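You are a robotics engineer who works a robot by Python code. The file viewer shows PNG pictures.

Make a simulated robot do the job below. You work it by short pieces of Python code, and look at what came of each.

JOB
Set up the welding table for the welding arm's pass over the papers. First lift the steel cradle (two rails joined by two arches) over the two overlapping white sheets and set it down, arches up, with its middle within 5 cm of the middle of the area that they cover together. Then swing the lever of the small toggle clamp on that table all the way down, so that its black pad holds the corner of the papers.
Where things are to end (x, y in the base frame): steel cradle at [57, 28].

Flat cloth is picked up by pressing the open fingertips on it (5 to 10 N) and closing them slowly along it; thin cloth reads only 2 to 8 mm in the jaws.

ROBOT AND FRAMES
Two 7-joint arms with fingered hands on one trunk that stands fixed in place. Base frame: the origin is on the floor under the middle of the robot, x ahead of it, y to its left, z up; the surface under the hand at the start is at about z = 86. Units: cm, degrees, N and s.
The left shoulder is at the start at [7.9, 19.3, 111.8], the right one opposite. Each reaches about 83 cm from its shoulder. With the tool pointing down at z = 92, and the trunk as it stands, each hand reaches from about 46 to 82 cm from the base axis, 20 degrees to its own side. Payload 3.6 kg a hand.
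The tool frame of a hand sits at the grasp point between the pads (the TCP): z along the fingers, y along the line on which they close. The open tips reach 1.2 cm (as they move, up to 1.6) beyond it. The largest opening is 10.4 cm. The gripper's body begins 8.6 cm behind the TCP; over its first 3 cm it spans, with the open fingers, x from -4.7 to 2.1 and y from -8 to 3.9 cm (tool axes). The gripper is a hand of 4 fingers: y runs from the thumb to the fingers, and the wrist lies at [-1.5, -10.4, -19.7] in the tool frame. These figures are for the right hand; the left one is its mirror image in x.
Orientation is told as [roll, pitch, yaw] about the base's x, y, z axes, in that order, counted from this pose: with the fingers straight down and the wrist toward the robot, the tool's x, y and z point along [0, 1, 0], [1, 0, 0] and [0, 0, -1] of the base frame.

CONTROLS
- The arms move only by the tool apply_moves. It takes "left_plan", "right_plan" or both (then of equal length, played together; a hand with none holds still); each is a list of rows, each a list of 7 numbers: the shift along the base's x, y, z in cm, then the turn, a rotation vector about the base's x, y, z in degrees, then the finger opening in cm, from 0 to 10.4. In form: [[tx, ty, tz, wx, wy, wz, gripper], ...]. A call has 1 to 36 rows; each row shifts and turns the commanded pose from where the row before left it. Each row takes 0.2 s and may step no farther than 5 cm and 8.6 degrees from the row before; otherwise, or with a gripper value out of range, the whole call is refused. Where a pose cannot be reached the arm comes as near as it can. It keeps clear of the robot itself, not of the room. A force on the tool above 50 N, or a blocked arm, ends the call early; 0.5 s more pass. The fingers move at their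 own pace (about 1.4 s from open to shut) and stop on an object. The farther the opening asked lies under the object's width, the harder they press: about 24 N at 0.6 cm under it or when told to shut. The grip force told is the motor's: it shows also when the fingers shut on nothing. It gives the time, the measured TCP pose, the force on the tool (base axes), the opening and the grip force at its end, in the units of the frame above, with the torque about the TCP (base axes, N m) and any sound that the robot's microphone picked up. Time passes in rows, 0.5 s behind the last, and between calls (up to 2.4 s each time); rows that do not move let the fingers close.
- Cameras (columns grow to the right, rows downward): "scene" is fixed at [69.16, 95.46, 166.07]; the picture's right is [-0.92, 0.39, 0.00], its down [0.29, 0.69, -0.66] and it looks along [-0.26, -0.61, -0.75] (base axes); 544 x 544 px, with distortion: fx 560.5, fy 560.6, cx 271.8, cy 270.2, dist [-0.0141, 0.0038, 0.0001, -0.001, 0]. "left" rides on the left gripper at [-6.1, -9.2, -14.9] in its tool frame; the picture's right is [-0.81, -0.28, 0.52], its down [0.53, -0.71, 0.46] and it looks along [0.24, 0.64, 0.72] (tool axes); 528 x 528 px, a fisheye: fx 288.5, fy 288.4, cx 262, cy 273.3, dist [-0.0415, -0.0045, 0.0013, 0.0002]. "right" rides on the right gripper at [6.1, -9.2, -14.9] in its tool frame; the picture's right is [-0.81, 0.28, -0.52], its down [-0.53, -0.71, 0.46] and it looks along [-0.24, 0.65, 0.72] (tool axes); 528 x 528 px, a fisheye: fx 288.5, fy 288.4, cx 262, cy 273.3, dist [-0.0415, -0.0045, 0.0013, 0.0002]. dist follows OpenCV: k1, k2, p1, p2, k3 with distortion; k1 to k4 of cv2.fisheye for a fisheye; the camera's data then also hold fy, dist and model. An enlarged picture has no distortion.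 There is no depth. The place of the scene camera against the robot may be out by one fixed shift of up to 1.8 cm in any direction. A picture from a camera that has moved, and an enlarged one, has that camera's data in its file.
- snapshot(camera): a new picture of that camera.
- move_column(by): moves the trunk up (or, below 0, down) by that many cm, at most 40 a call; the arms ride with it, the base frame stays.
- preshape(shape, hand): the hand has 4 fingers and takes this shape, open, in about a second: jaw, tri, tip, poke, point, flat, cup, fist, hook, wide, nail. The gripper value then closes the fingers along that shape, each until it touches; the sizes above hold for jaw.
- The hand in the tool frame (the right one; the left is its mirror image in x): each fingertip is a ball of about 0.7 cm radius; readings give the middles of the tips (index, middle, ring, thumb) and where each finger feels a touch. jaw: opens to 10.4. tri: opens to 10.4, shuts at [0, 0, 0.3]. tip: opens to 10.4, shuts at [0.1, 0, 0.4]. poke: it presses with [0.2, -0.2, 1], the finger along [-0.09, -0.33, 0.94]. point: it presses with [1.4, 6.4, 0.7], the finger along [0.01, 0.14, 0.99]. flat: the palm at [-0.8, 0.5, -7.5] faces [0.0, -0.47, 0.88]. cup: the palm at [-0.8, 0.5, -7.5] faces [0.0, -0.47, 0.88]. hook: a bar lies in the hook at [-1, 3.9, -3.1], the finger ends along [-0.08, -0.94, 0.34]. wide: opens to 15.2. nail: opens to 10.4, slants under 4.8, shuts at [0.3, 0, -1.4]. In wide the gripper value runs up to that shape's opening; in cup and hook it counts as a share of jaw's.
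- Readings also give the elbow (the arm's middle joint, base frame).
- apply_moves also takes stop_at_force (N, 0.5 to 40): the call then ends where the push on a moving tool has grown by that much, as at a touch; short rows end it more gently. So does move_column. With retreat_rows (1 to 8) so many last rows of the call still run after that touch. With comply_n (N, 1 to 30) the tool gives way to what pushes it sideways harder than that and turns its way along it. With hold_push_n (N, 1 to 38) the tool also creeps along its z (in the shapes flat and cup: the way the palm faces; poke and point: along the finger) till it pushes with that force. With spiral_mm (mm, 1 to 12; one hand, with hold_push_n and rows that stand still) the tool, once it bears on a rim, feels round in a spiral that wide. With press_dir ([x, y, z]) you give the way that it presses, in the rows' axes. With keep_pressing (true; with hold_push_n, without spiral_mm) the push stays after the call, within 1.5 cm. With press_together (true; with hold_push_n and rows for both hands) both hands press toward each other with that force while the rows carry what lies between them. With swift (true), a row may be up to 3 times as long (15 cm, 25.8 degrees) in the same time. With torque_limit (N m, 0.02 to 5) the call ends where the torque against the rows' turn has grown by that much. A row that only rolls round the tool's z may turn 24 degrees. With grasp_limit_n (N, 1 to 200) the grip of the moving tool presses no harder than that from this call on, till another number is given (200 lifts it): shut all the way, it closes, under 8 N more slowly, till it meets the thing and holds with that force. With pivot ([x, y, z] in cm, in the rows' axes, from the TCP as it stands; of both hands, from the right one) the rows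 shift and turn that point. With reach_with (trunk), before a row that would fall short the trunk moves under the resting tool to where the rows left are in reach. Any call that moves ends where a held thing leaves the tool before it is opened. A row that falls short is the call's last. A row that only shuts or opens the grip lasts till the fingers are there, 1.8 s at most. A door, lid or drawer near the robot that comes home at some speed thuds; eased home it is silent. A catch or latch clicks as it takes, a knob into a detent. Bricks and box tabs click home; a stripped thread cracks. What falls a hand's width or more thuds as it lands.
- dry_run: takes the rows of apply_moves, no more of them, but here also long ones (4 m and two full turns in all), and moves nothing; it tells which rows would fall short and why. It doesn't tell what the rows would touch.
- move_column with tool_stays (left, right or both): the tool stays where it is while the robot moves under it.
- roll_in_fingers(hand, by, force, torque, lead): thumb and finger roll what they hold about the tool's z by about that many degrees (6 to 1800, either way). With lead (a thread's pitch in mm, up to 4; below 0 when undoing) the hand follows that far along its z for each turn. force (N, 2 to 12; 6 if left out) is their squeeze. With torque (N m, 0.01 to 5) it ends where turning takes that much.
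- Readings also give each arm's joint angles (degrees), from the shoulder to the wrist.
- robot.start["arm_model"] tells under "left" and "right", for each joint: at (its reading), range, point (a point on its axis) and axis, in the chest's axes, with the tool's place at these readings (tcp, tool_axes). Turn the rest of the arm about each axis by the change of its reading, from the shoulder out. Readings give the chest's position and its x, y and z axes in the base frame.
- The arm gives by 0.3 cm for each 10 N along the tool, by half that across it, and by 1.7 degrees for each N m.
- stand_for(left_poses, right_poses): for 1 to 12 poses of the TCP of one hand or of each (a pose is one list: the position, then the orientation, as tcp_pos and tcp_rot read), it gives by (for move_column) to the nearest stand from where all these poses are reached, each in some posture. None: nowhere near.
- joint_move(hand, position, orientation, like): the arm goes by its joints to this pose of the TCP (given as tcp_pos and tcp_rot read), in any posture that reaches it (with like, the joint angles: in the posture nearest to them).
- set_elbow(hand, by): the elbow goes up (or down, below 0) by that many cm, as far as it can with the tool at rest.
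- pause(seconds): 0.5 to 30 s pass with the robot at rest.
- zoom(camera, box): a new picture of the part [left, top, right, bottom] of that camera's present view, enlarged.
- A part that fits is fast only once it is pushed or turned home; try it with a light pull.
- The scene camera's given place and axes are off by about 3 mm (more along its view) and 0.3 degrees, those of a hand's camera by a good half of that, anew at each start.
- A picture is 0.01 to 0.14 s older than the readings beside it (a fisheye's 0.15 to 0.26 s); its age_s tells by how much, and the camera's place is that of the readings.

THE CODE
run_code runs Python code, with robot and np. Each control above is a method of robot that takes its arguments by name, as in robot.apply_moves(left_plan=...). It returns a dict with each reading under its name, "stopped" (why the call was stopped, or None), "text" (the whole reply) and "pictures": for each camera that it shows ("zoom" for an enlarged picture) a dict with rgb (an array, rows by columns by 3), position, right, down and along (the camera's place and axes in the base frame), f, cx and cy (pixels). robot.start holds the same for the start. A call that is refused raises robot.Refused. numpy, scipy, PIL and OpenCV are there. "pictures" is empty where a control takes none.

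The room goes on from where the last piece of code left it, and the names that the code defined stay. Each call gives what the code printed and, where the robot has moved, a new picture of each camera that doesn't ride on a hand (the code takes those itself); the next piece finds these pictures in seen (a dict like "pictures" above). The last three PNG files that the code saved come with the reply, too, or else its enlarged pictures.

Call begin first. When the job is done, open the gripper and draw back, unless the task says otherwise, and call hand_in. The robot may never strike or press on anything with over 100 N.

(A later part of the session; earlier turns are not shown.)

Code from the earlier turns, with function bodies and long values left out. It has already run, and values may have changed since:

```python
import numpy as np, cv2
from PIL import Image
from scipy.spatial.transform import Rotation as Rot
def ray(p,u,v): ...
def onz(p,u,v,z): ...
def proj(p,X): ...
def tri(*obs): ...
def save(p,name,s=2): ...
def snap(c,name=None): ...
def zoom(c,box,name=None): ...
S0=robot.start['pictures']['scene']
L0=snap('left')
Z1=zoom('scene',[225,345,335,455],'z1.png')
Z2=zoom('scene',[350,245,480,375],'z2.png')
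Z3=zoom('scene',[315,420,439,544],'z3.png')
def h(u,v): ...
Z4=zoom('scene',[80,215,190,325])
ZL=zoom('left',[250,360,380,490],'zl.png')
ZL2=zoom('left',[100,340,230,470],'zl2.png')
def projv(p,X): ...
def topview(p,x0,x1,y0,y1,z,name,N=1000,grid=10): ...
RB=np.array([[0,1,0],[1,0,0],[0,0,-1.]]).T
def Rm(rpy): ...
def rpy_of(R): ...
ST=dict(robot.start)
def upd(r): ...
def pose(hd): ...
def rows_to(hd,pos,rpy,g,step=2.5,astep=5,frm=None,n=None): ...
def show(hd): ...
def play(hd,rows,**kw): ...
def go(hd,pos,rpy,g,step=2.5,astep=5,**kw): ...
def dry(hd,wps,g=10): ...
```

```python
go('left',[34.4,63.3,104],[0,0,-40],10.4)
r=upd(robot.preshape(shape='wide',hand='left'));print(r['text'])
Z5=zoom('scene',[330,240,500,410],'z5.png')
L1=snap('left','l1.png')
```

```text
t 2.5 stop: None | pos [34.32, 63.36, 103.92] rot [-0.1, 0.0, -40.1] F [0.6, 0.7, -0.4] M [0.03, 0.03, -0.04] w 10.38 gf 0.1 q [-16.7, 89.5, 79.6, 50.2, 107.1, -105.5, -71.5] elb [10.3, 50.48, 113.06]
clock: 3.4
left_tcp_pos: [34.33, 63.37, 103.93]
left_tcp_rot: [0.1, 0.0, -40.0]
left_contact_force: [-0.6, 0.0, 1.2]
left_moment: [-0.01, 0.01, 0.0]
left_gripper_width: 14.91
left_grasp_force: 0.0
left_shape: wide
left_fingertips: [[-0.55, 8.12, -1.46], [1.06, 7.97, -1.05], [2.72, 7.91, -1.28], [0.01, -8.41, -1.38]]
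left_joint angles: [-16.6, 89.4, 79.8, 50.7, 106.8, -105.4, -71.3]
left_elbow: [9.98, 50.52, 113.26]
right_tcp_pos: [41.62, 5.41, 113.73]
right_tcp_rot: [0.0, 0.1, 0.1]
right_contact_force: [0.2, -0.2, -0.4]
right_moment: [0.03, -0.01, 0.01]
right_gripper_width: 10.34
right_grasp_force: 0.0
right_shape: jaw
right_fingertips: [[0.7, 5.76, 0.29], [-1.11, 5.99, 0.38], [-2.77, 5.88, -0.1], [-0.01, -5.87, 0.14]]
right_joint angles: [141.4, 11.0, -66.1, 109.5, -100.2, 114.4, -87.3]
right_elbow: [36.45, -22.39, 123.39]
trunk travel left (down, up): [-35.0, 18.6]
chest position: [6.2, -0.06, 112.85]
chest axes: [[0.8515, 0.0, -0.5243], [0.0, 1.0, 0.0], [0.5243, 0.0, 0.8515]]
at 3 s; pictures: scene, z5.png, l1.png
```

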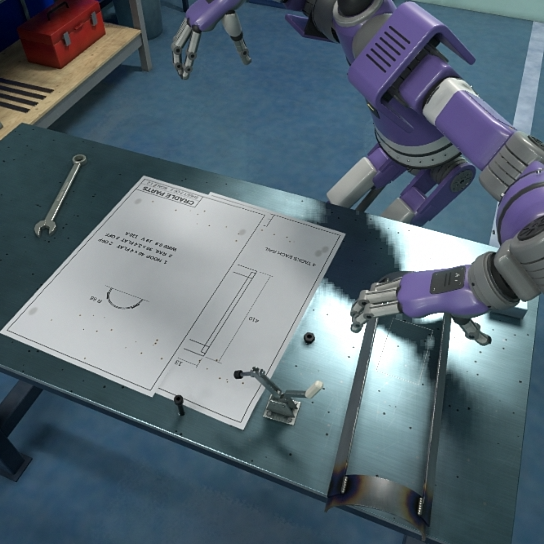

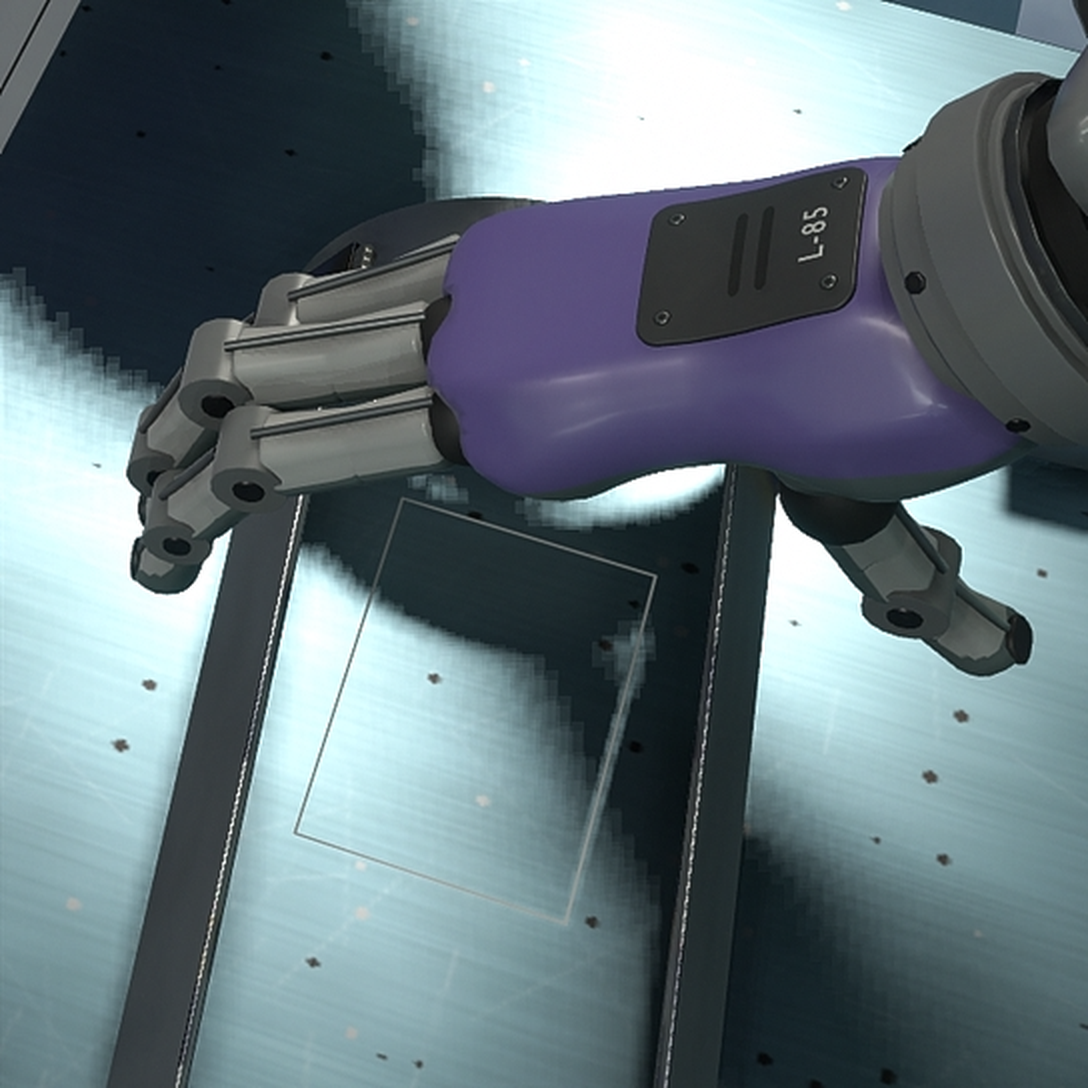

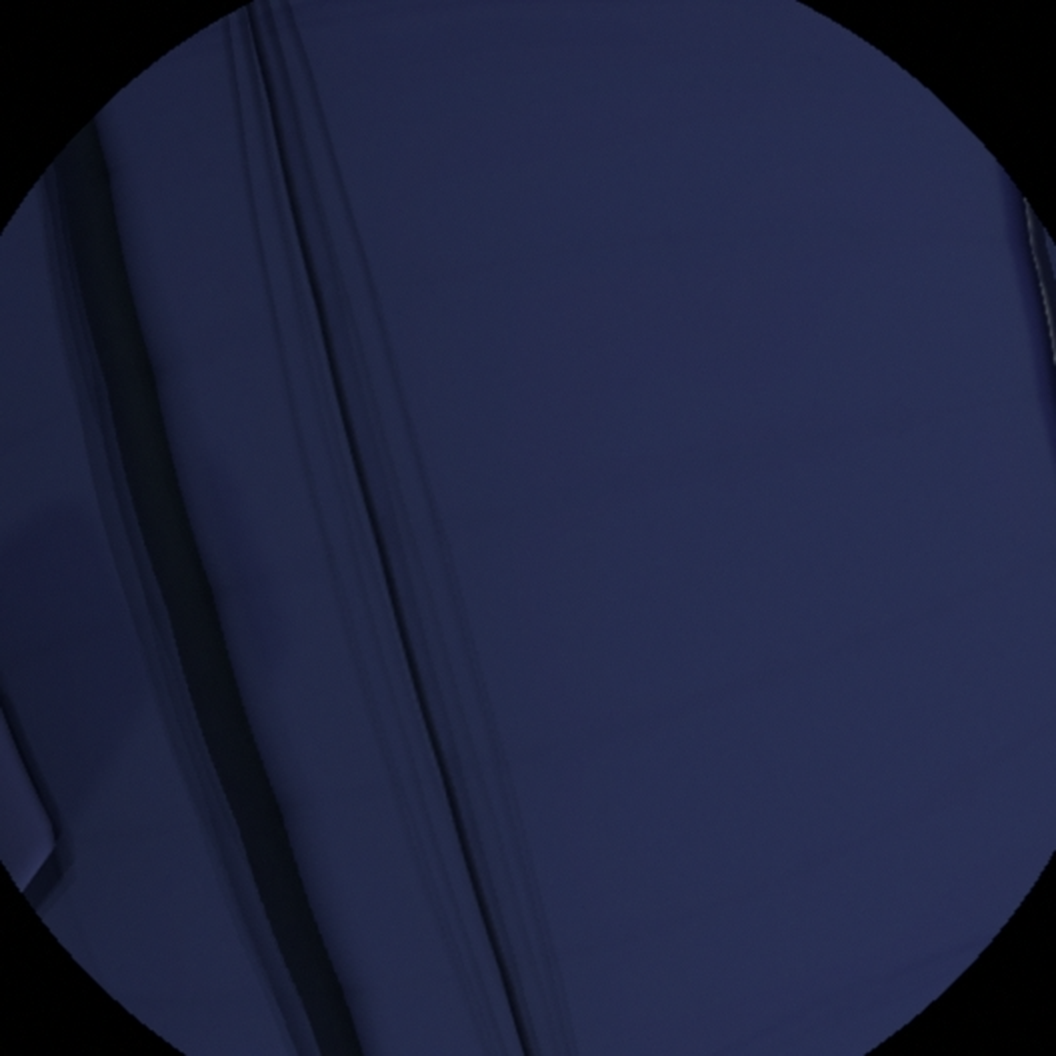

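```python
def planeview(p,O,ex,ey,a0,a1,b0,b1,name,N=1000,grid=1,polys=[]):
    s=N/max(a1-a0,b1-b0);W=int((a1-a0)*s);H=int((b1-b0)*s)
    A=a0+np.arange(W)/s;B=b1-np.arange(H)/s
    P=np.array(O)[None,None]+A[None,:,None]*np.array(ex)+B[:,None,None]*np.array(ey)
    u,v=projv(p,P);im=cv2.remap(p['rgb'],u,v,cv2.INTER_CUBIC);ov=im.copy()
    if grid:
        for g in np.arange(np.ceil(a0/grid)*grid,a1,grid):
            c=int((g-a0)*s);cv2.line(ov,(c,0),(c,H),(255,200,0),1);cv2.putText(im,'%g'%g,(c+2,14),0,.45,(255,0,0),1);cv2.putText(ov,'%g'%g,(c+2,14),0,.45,(255,0,0),1)
        for g in np.arange(np.ceil(b0/grid)*grid,b1,grid):
            r=int((b1-g)*s);cv2.line(ov,(0,r),(W,r),(255,200,0),1);cv2.putText(im,'%g'%g,(2,r-2),0,.45,(255,0,0),1);cv2.putText(ov,'%g'%g,(2,r-2),0,.45,(255,0,0),1)
    im=cv2.addWeighted(im,.65,ov,.35,0)
    for pl in polys:
        cv2.polylines(im,[np.array([[(a-a0)*s,(b1-b)*s] for a,b in pl]).astype(np.int32)],True,(0,255,0),1)
    Image.fromarray(im).save(name)
r=go('left',[34.4,63.3,104],[0,0,-40],15.2); print(r['left_fingertips'])
Z5=zoom('scene',[330,240,500,410])
p,rp=pose('left');R=Rm(rp)
planeview(Z5,p,-R[:,1],-R[:,2],-12,12,-3,14,'pv.png')
dry('right',[([42,15,112],[0,0,70])])
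```

```text
t 3.9 stop: None | pos [34.43, 63.33, 103.99] rot [0.2, -0.1, -40.1] F [0.4, -0.4, 0.0] M [-0.03, 0.01, 0.02] w 15.16 gf 0.1 q [-16.6, 89.6, 79.7, 50.6, 106.9, -105.4, -71.2] elb [10.14, 50.57, 113.0]
[[-0.64, 8.29, -1.45], [1.16, 8.33, -1.29], [2.82, 8.29, -1.63], [0.03, -8.42, -1.56]]
every row is in reach
right fingertips at the last pose, as now bent (base frame): [[43.4, 20.7, 111.7], [45.1, 20.2, 111.6], [46.7, 19.6, 112.0], [40.0, 9.5, 111.8]]
at 4 s; pictures: scene, pv.png
```

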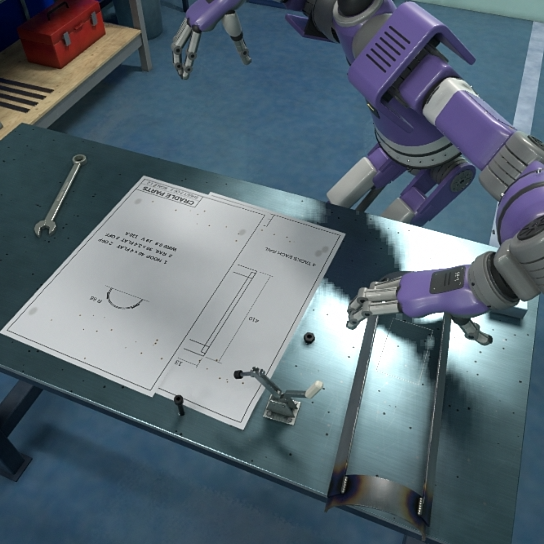

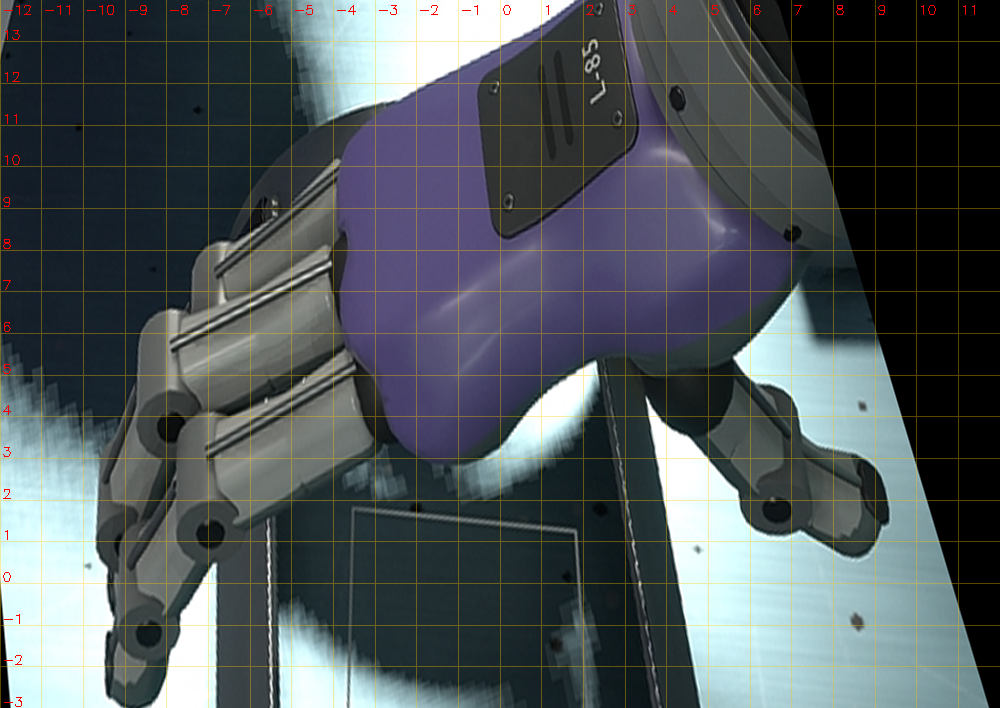

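```python
P=np.array([42,55,115.]);v=S0['position']-(P+np.array([0,-3,3]));v/=np.linalg.norm(v)
ey=np.cross(v,[0,0,1]);ey/=np.linalg.norm(ey);ez=np.cross(v,ey)
Rv=np.stack([v,ey,ez],1);print(Rv,rpy_of(Rv))
dry('left',[(P,rpy_of(Rv))])
```

```text
[[ 0.386537    0.84802023  0.3625615 ]
 [ 0.61851613 -0.52996386  0.5801518 ]
 [ 0.68412495  0.         -0.72936483]] [ 43.16682816   0.         -32.00301307]
every row is in reach
left fingertips at the last pose, as now bent (base frame): [[48.3, 49.5, 115.7], [49.0, 50.6, 116.8], [49.6, 51.4, 118.2], [34.3, 58.6, 116.2]]
at 4 s; pictures: scene
```

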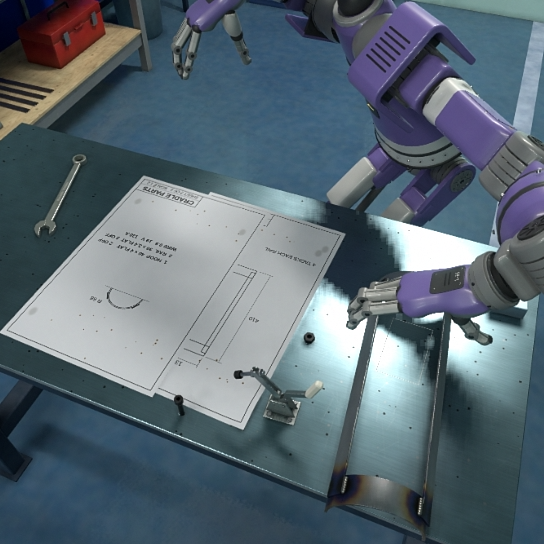

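```python
go('left',P,rpy_of(Rv),15.2)
def section(dy,dz):
    th=np.radians(31.5);out=[]
    for s in(1,-1):
        out.append([(dy+s*(r*np.cos(th)+t*np.sin(th)),dz+r*np.sin(th)-t*np.cos(th)) for r,t in[(6.8,-1.5),(7.14,-1.5),(7.14,1.5),(6.8,1.5)]])
    out.append([(dy-11,dz),(dy+11,dz)])
    return out
def grip(hd,g,n=3,**kw):
    r=play(hd,[[0,0,0,0,0,0,g]]*n,**kw);print(r[hd+'_fingertips']);
    for k in r:
        if 'touch' in k or 'feel' in k: print(k,r[k])
    return r
for g in(15.2,13.5,12):
    grip('left',g)
    p,rp=pose('left');R=Rm(rp);c=proj(S0,p-4*R[:,2])
    Z=zoom('scene',[int(c[0]-95),int(c[1]-95),int(c[0]+95),int(c[1]+95)])
    planeview(Z,p,-R[:,1],-R[:,2],-12,12,-3,14,'pv%d.png'%g,polys=section(0,-0.3))
```

```text
t 6.3 stop: None | pos [41.85, 54.94, 114.94] rot [42.9, -0.1, -32.0] F [0.8, 0.0, -0.8] M [-0.01, 0.0, -0.01] w 15.16 gf 0.1 q [-11.4, 79.7, 87.9, 107.0, 80.3, -82.3, -43.1] elb [6.13, 50.66, 110.26]
t 7.0 stop: None | pos [41.87, 54.94, 114.92] rot [42.9, -0.1, -32.0] F [-0.4, -0.3, 0.6] M [0.02, -0.01, 0.01] w 15.16 gf 0.1 q [-11.4, 79.7, 87.9, 106.9, 80.3, -82.3, -43.1] elb [6.13, 50.66, 110.26]
[[-0.64, 8.29, -1.45], [1.16, 8.33, -1.29], [2.82, 8.29, -1.63], [0.03, -8.42, -1.56]]
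t 8.6 stop: None | pos [41.87, 54.94, 114.92] rot [42.9, -0.1, -32.0] F [-1.4, 0.4, -0.4] M [0.0, 0.0, -0.02] w 13.17 gf 0.0 q [-11.4, 79.7, 87.9, 106.9, 80.3, -82.3, -43.2] elb [6.13, 50.66, 110.26]
[[-0.62, 6.6, -0.26], [1.16, 7.04, -0.39], [2.7, 7.56, -0.96], [-0.04, -6.38, -0.2]]
t 10.3 stop: None | pos [41.87, 54.94, 114.92] rot [42.9, -0.1, -32.0] F [-0.2, -0.3, 0.1] M [0.0, 0.0, 0.03] w 11.91 gf 0.0 q [-11.4, 79.7, 87.9, 106.9, 80.3, -82.3, -43.2] elb [6.13, 50.66, 110.26]
[[-0.54, 6.7, -0.17], [1.0, 6.71, 0.03], [2.7, 6.76, -0.46], [-0.01, -6.72, -0.32]]
at 10 s; pictures: scene, pv15.png, pv13.png, pv12.png
```

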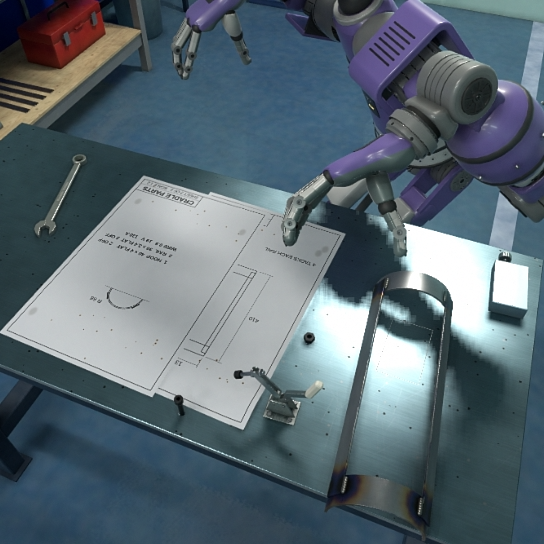

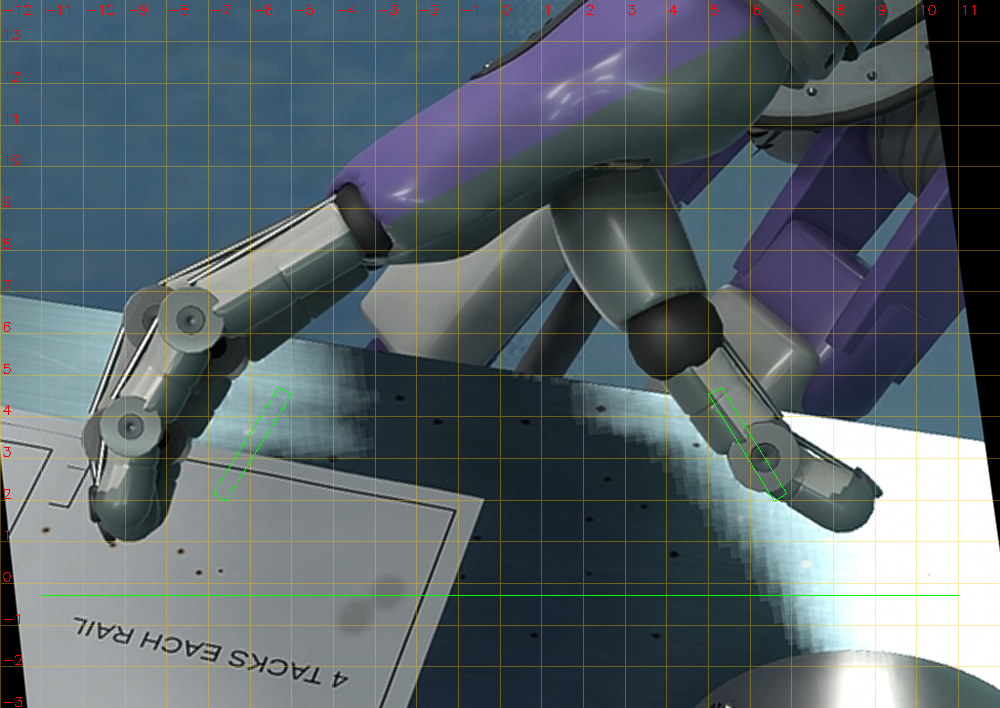

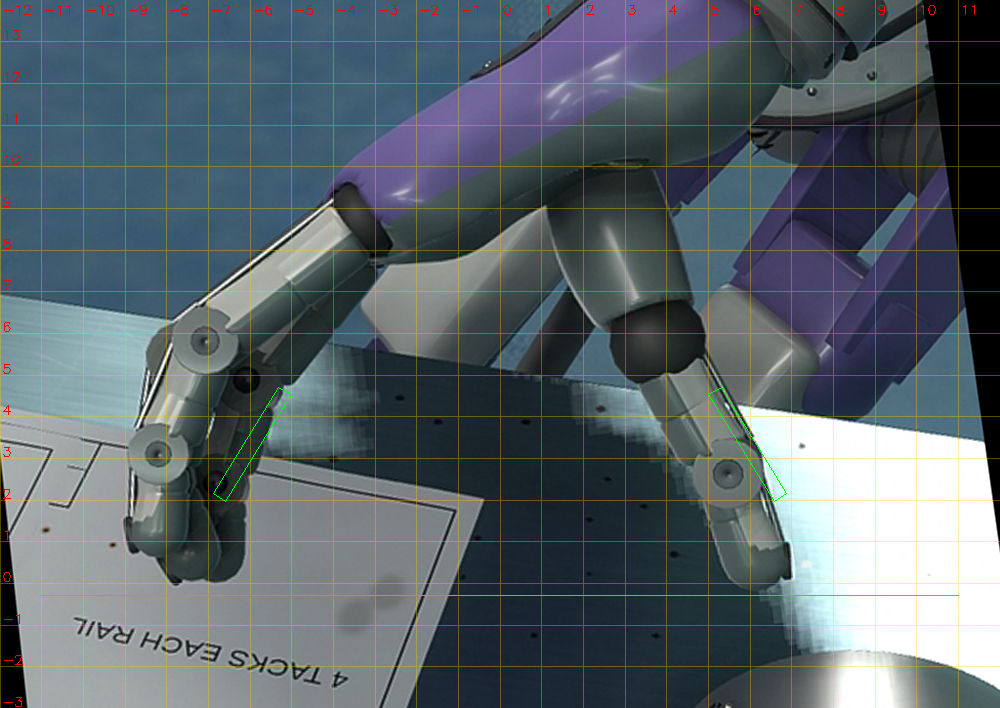

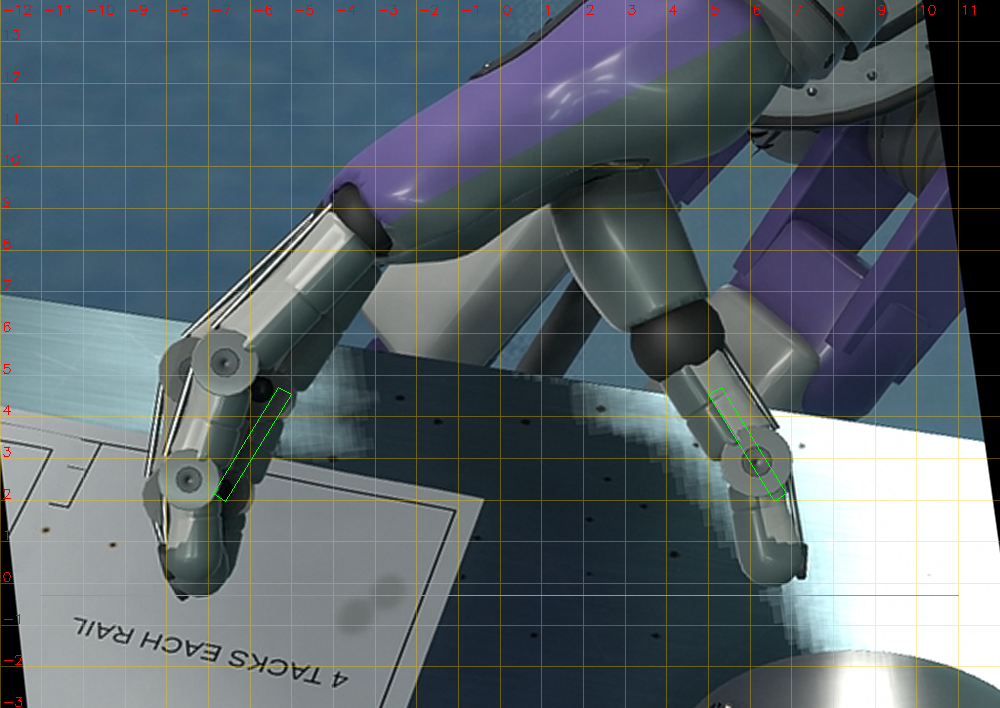

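```python
grip('left',15.2)
dry('left',[([34,62,108],[0,0,30]),([30,72,104],[0,0,50])])
go('left',[34,62,108],[0,0,30],15.2)
L2=snap('left','l2.png')
```

```text
t 11.6 stop: None | pos [41.87, 54.94, 114.92] rot [42.9, -0.1, -32.0] F [1.0, -0.7, -0.1] M [0.01, -0.02, -0.02] w 15.21 gf 0.2 q [-11.4, 79.7, 87.9, 106.9, 80.3, -82.3, -43.2] elb [6.13, 50.66, 110.26]
[[-0.59, 8.18, -1.42], [1.07, 8.25, -1.47], [2.86, 8.29, -1.72], [0.0, -8.49, -1.55]]
every row is in reach
left fingertips at the last pose, as now bent (base frame): [[35.9, 78.0, 105.5], [34.6, 79.1, 105.5], [33.3, 80.2, 105.8], [24.7, 65.6, 105.7]]
t 15.1 stop: None | pos [34.12, 62.1, 108.07] rot [-0.2, -0.1, 30.0] F [0.3, -0.3, 0.2] M [-0.05, 0.0, 0.01] w 15.21 gf 0.0 q [-14.3, 76.0, 90.3, 93.8, 70.8, -97.4, 11.7] elb [4.55, 50.2, 108.44]
at 15 s; pictures: scene, l2.png
```

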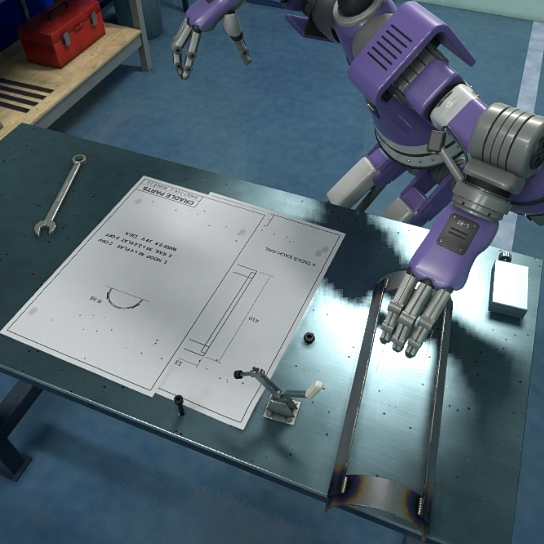

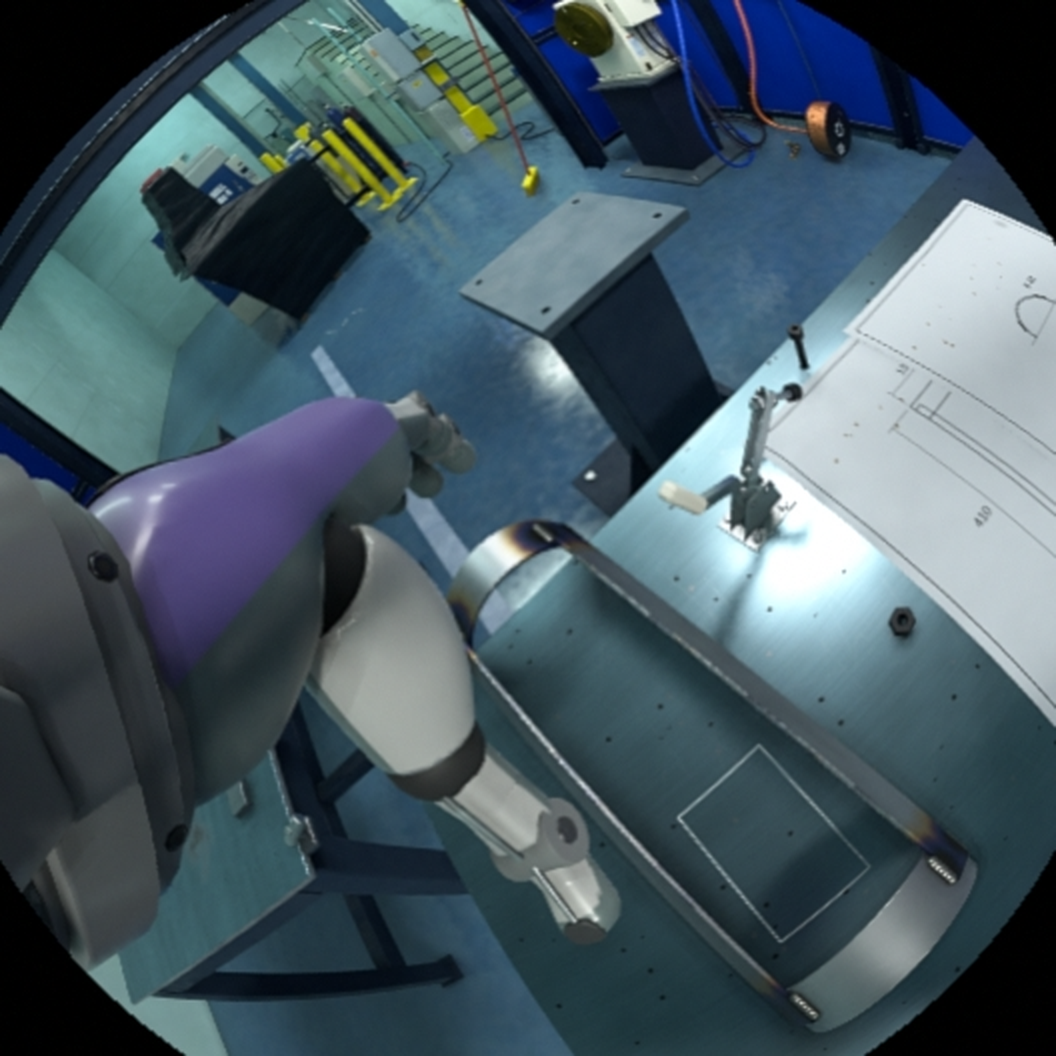

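```python
ZA=zoom('left',[215,245,305,335],'za.png')
ZB=zoom('left',[380,405,500,525],'zb.png')
ZC=zoom('left',[318,185,413,280],'zc.png')
```

```text
at 15 s; pictures: za.png, zb.png, zc.png
```

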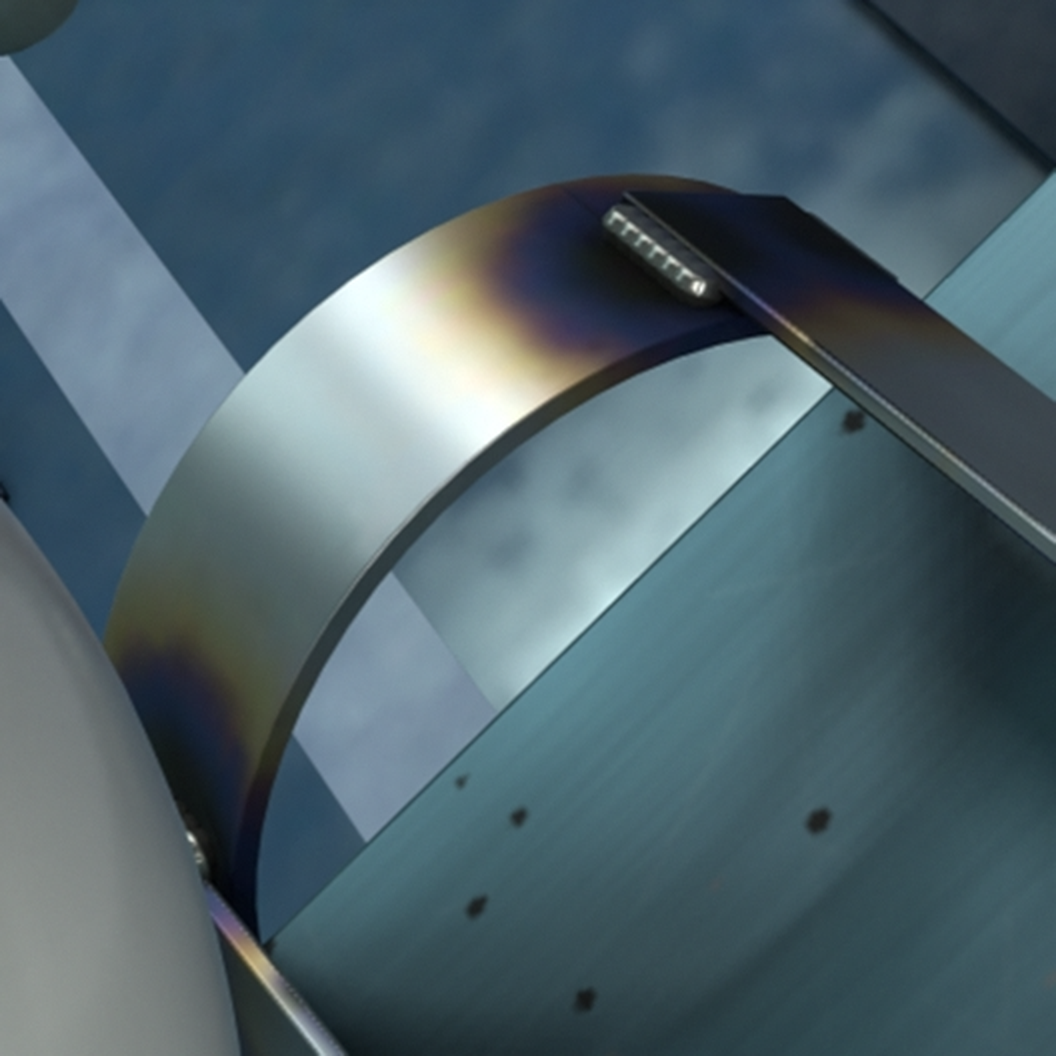

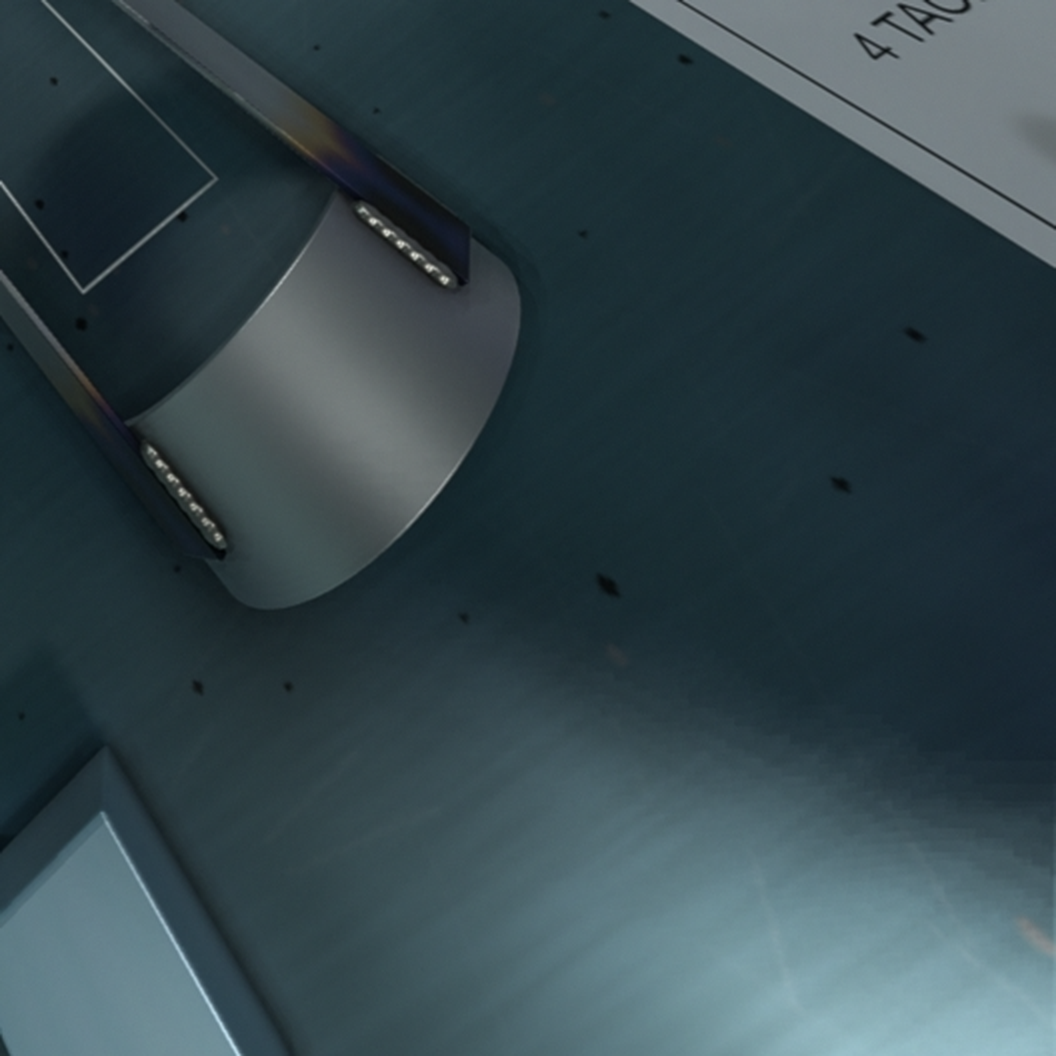

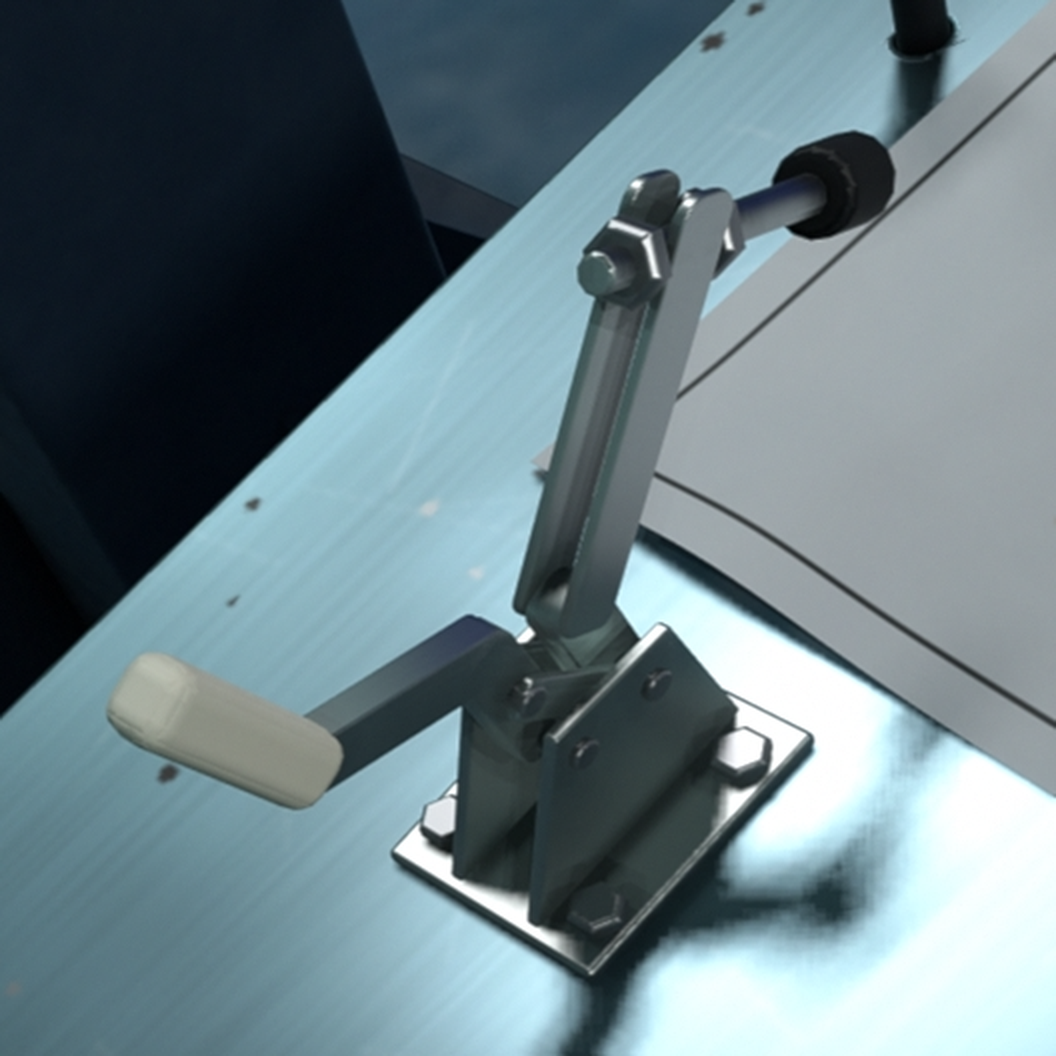

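```python
from scipy.optimize import least_squares
def shifted(p,s):
    q=dict(p);q['position']=np.array(p['position'])+s;return q
def cpt(x,al,la,z):
    u=np.array([np.cos(np.radians(x[2])),np.sin(np.radians(x[2])),0]);n=np.array([u[1],-u[0],0])
    return np.array([x[0],x[1],x[3]+z])+al*u+la*n
def corner(x,end,side,kind):
    th=np.radians(x[5])
    if kind=='foot': return cpt(x,end*x[6],side*6.8,0)
    t=-1.5 if kind=='up' else 1.5
    return cpt(x,end*x[4],side*(7.14*np.cos(th)+t*np.sin(th)),7.14*np.sin(th)-t*np.cos(th))
obs=[(ZA,0,1,1,'up',625,194),(ZA,0,1,1,'low',786,196),(ZB,0,-1,1,'up',467,282),(ZB,0,-1,1,'low',470,228),(ZB,0,-1,-1,'up',220,560),
(ZL,0,-1,1,'up',514,246),(ZL,0,-1,1,'low',565,183),(ZL,0,-1,-1,'up',397,812),(ZL,0,-1,-1,'low',429,882),(ZL,0,-1,1,'foot',643,212),
(Z2,1,-1,1,'up',298,275),(Z2,1,-1,-1,'up',815,385),(Z3,1,1,1,'up',218,640),(Z3,1,1,1,'low',108,670),(Z3,1,1,-1,'up',936,848),(Z3,1,1,-1,'low',1003,935),(Z3,1,1,1,'foot',82,802),(Z3,1,1,-1,'foot',962,1066)]
def rd(p,X,u,v):
    o,d=ray(p,*h(u,v));w=X-o;return w-d*(w@d)
tp=[[(Z2,1,360,610),(ZB,0,216,177)],[(Z2,1,692,712),(ZB,0,84,292)],[(Z1,1,680,788),(ZC,0,392,852)],[(Z1,1,751,569),(ZC,0,592,972)],[(Z1,1,450,484),(ZC,0,812,735)]]
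def res(x):
    r=[]
    for p,sc,e,s,k,u,v in obs: r+=list(rd(shifted(p,x[7:10]*sc),corner(x,e,s,k),u,v))
    for i,t in enumerate(tp):
        X=np.array([x[10+2*i],x[11+2*i],x[3]+(0 if i<2 else .3)])
        for p,sc,u,v in t: r+=list(rd(shifted(p,x[7:10]*sc),X,u,v))
    return np.array(r)
x0=[34.4,63.3,50,86,19.2,31.5,20.5,0,0,0]+[30,50]*5
sol=least_squares(res,x0);CR=sol.x;print(CR.round(2),np.abs(sol.fun).max(),sol.fun.std())
SH=CR[7:10]
Z1s=shifted(Z1,SH)
for n,a,b in [('tip',(928,385),(145,690)),('pad',(128,292),(838,183)),('gripbase',(830,490),(305,770)),('stud',(378,268),(597,272))]:
    print(n,tri((Z1s,*h(*a)),(ZC,*h(*b))))
print('bolt top',tri((shifted(S0,SH),*h(358,797)),(L2,*h(795,330))))
```

```text
[34.19 63.27 50.6  86.18 19.28 31.8  20.48 -0.22 -0.09 -0.57 26.83 50.11
 21.87 54.98 51.12 61.71 48.59 58.75 52.33 55.55] 0.16255748076340293 0.04346305129261877
tip (array([47.75, 62.05, 96.97]), [0.05, 0.05])
pad (array([56.92, 54.15, 93.22]), [0.03, 0.03])
gripbase (array([48.67, 61.16, 93.16]), [0.02, 0.02])
stud (array([53.9 , 56.76, 95.93]), [0.06, 0.06])
bolt top (array([65.97, 53.2 , 90.92]), [0.04, 0.04])
at 15 s; pictures: none, as the robot has not moved
```

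```python
GR=[0,3.8,-39.4];Rg=Rm(GR)
M=np.array([34.19,63.27,88.61])
def tcp_for(yc,e=-1.45,xc=0.5): return M-Rg@np.array([xc,yc,e])
G=tcp_for(0.45);print(G)
dry('left',[(G+[0,0,15],GR),(G,GR),(G+[0,0,16],GR)])
go('left',G+[0,0,15],GR,15.2)
go('left',G+[0,0,3.5],GR,15.2,step=1.2,stop_at_force=5)
c=proj(shifted(S0,SH),M+[0,0,3]);box=[int(c[0]-80),int(c[1]-80),int(c[0]+80),int(c[1]+80)]
Z=zoom('scene',box,'g1.png')
```

```text
[33.45141163 63.22962978 87.19301113]
every row is in reach
left fingertips at the last pose, as now bent (base frame): [[39.6, 57.4, 104.0], [40.7, 58.7, 104.0], [41.9, 59.9, 104.3], [27.2, 68.4, 105.4]]
t 18.4 stop: None | pos [33.47, 63.14, 102.31] rot [0.2, 3.9, -39.7] F [-0.2, 0.1, 0.7] M [-0.02, -0.01, 0.02] w 15.21 gf 0.1 q [-13.4, 86.3, 76.1, 57.0, 103.5, -104.9, -68.9] elb [8.99, 50.46, 112.08]
t 23.4 stop: None | pos [33.52, 63.24, 90.61] rot [0.0, 4.1, -39.0] F [-0.2, -0.5, -0.2] M [-0.01, 0.05, -0.02] w 15.21 gf 0.3 q [-20.9, 79.6, 62.2, 62.2, 111.9, -86.9, -75.5] elb [6.27, 50.47, 109.03]
at 23 s; pictures: scene, g1.png
```

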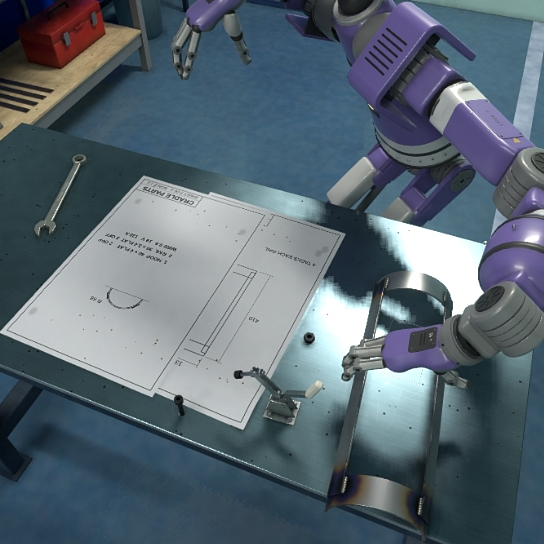

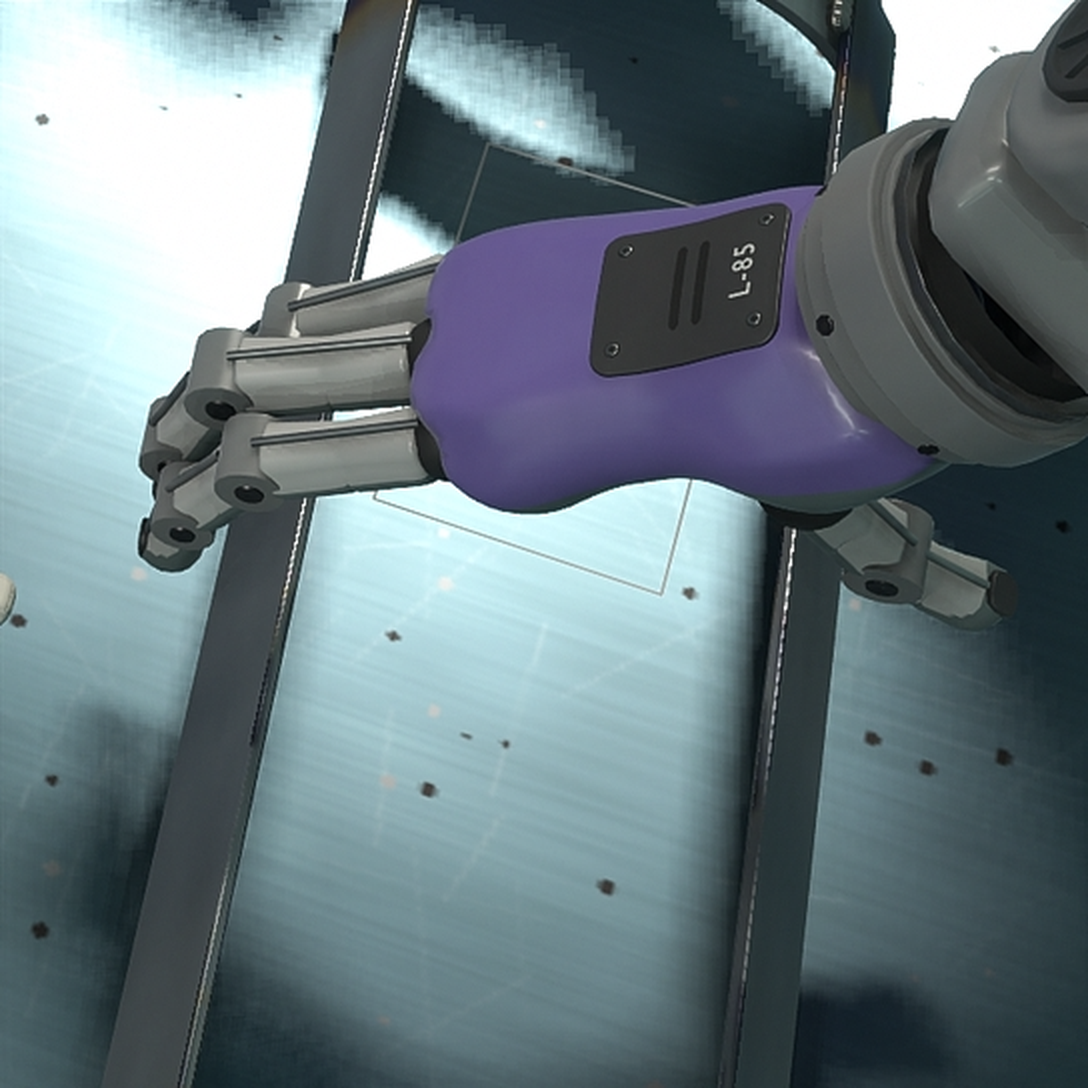

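```python
r=go('left',G,GR,15.2,step=0.25,stop_at_force=3)
print(r['text'])
Z=zoom('scene',box,'g1.png')
```

```text
t 26.6 stop: None | pos [33.62, 63.25, 87.38] rot [0.1, 4.0, -39.4] F [-0.4, 0.9, 0.8] M [0.05, 0.04, -0.03] w 15.21 gf 0.0 q [-21.0, 79.9, 55.0, 60.6, 116.1, -81.9, -79.6] elb [6.22, 50.4, 108.87]
clock: 26.6
left_tcp_pos: [33.62, 63.25, 87.38]
left_tcp_rot: [0.1, 4.0, -39.4]
left_contact_force: [-0.4, 0.9, 0.8]
left_moment: [0.05, 0.04, -0.03]
left_gripper_width: 15.21
left_grasp_force: 0.0
left_shape: wide
left_fingertips: [[-0.59, 8.28, -1.4], [1.07, 8.25, -1.47], [2.84, 8.38, -1.64], [0.0, -8.49, -1.55]]
left_touch: [-, -, -, [0.22, -5.02, -3.24]]
left_joint angles: [-21.0, 79.9, 55.0, 60.6, 116.1, -81.9, -79.6]
left_elbow: [6.22, 50.4, 108.87]
right_tcp_pos: [41.62, 5.41, 113.73]
right_tcp_rot: [0.0, 0.1, 0.0]
right_contact_force: [0.2, 0.0, 0.8]
right_moment: [0.0, 0.03, 0.0]
right_gripper_width: 10.34
right_grasp_force: 0.1
right_shape: jaw
right_fingertips: [[0.7, 5.76, 0.29], [-1.11, 5.99, 0.38], [-2.77, 5.88, -0.1], [-0.01, -5.87, 0.14]]
right_joint angles: [141.2, 11.0, -66.3, 109.7, -100.4, 114.2, -87.1]
right_elbow: [36.53, -22.5, 123.53]
left joints allow a turn about the tool's z of: [40.0, -250.0]
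trunk travel left (down, up): [-35.0, 18.6]
chest position: [6.24, -0.03, 113.05]
chest axes: [[0.8524, 0.0, -0.5229], [0.0, 1.0, 0.0], [0.5229, 0.0, 0.8524]]
at 27 s; pictures: scene, g1.png
```

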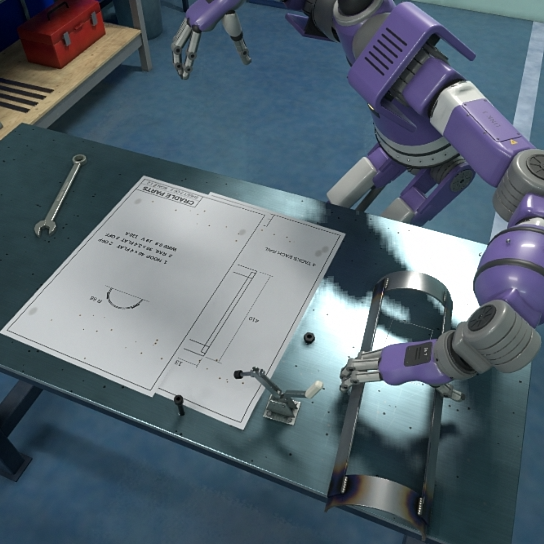

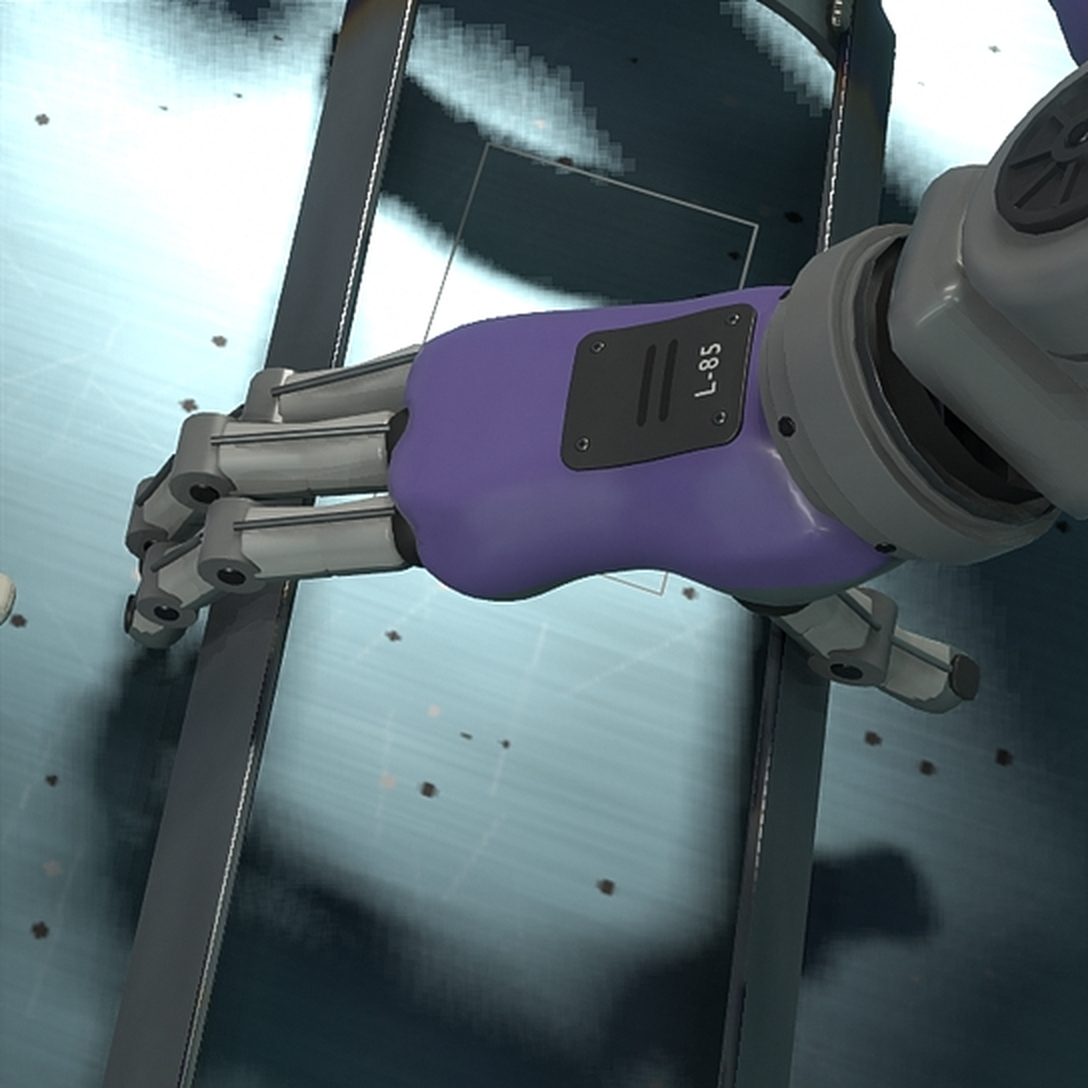

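```python
yh=np.array([np.cos(np.radians(-39.4)),np.sin(np.radians(-39.4)),0]);xh=np.array([-yh[1],yh[0],0])
def rel(hd,d,g,n=3,w=(0,0,0),**kw):
    r=play(hd,[list(map(float,list(np.array(d)/n)+list(np.array(w)/n)+[g]))]*n,**kw)
    print('  tips',r[hd+'_fingertips'],'touch',r.get(hd+'_touch'));return r
r=rel('left',-0.4*yh+[0,0,-0.15],15.2,n=4,stop_at_force=3)
Z=zoom('scene',box,'g1.png')
```

```text
t 27.9 stop: None | pos [33.28, 63.52, 87.21] rot [0.0, 4.0, -39.4] F [1.0, -0.6, 0.4] M [-0.01, 0.0, -0.05] w 15.21 gf 0.0 q [-20.9, 79.7, 54.8, 60.1, 116.1, -82.0, -80.3] elb [6.34, 50.39, 108.52]
  tips [[-0.6, 8.37, -1.48], [1.07, 8.25, -1.47], [2.84, 8.38, -1.64], [0.0, -8.49, -1.55]] touch [[-0.54, 7.65, -1.72], None, None, None]
at 28 s; pictures: scene, g1.png
```

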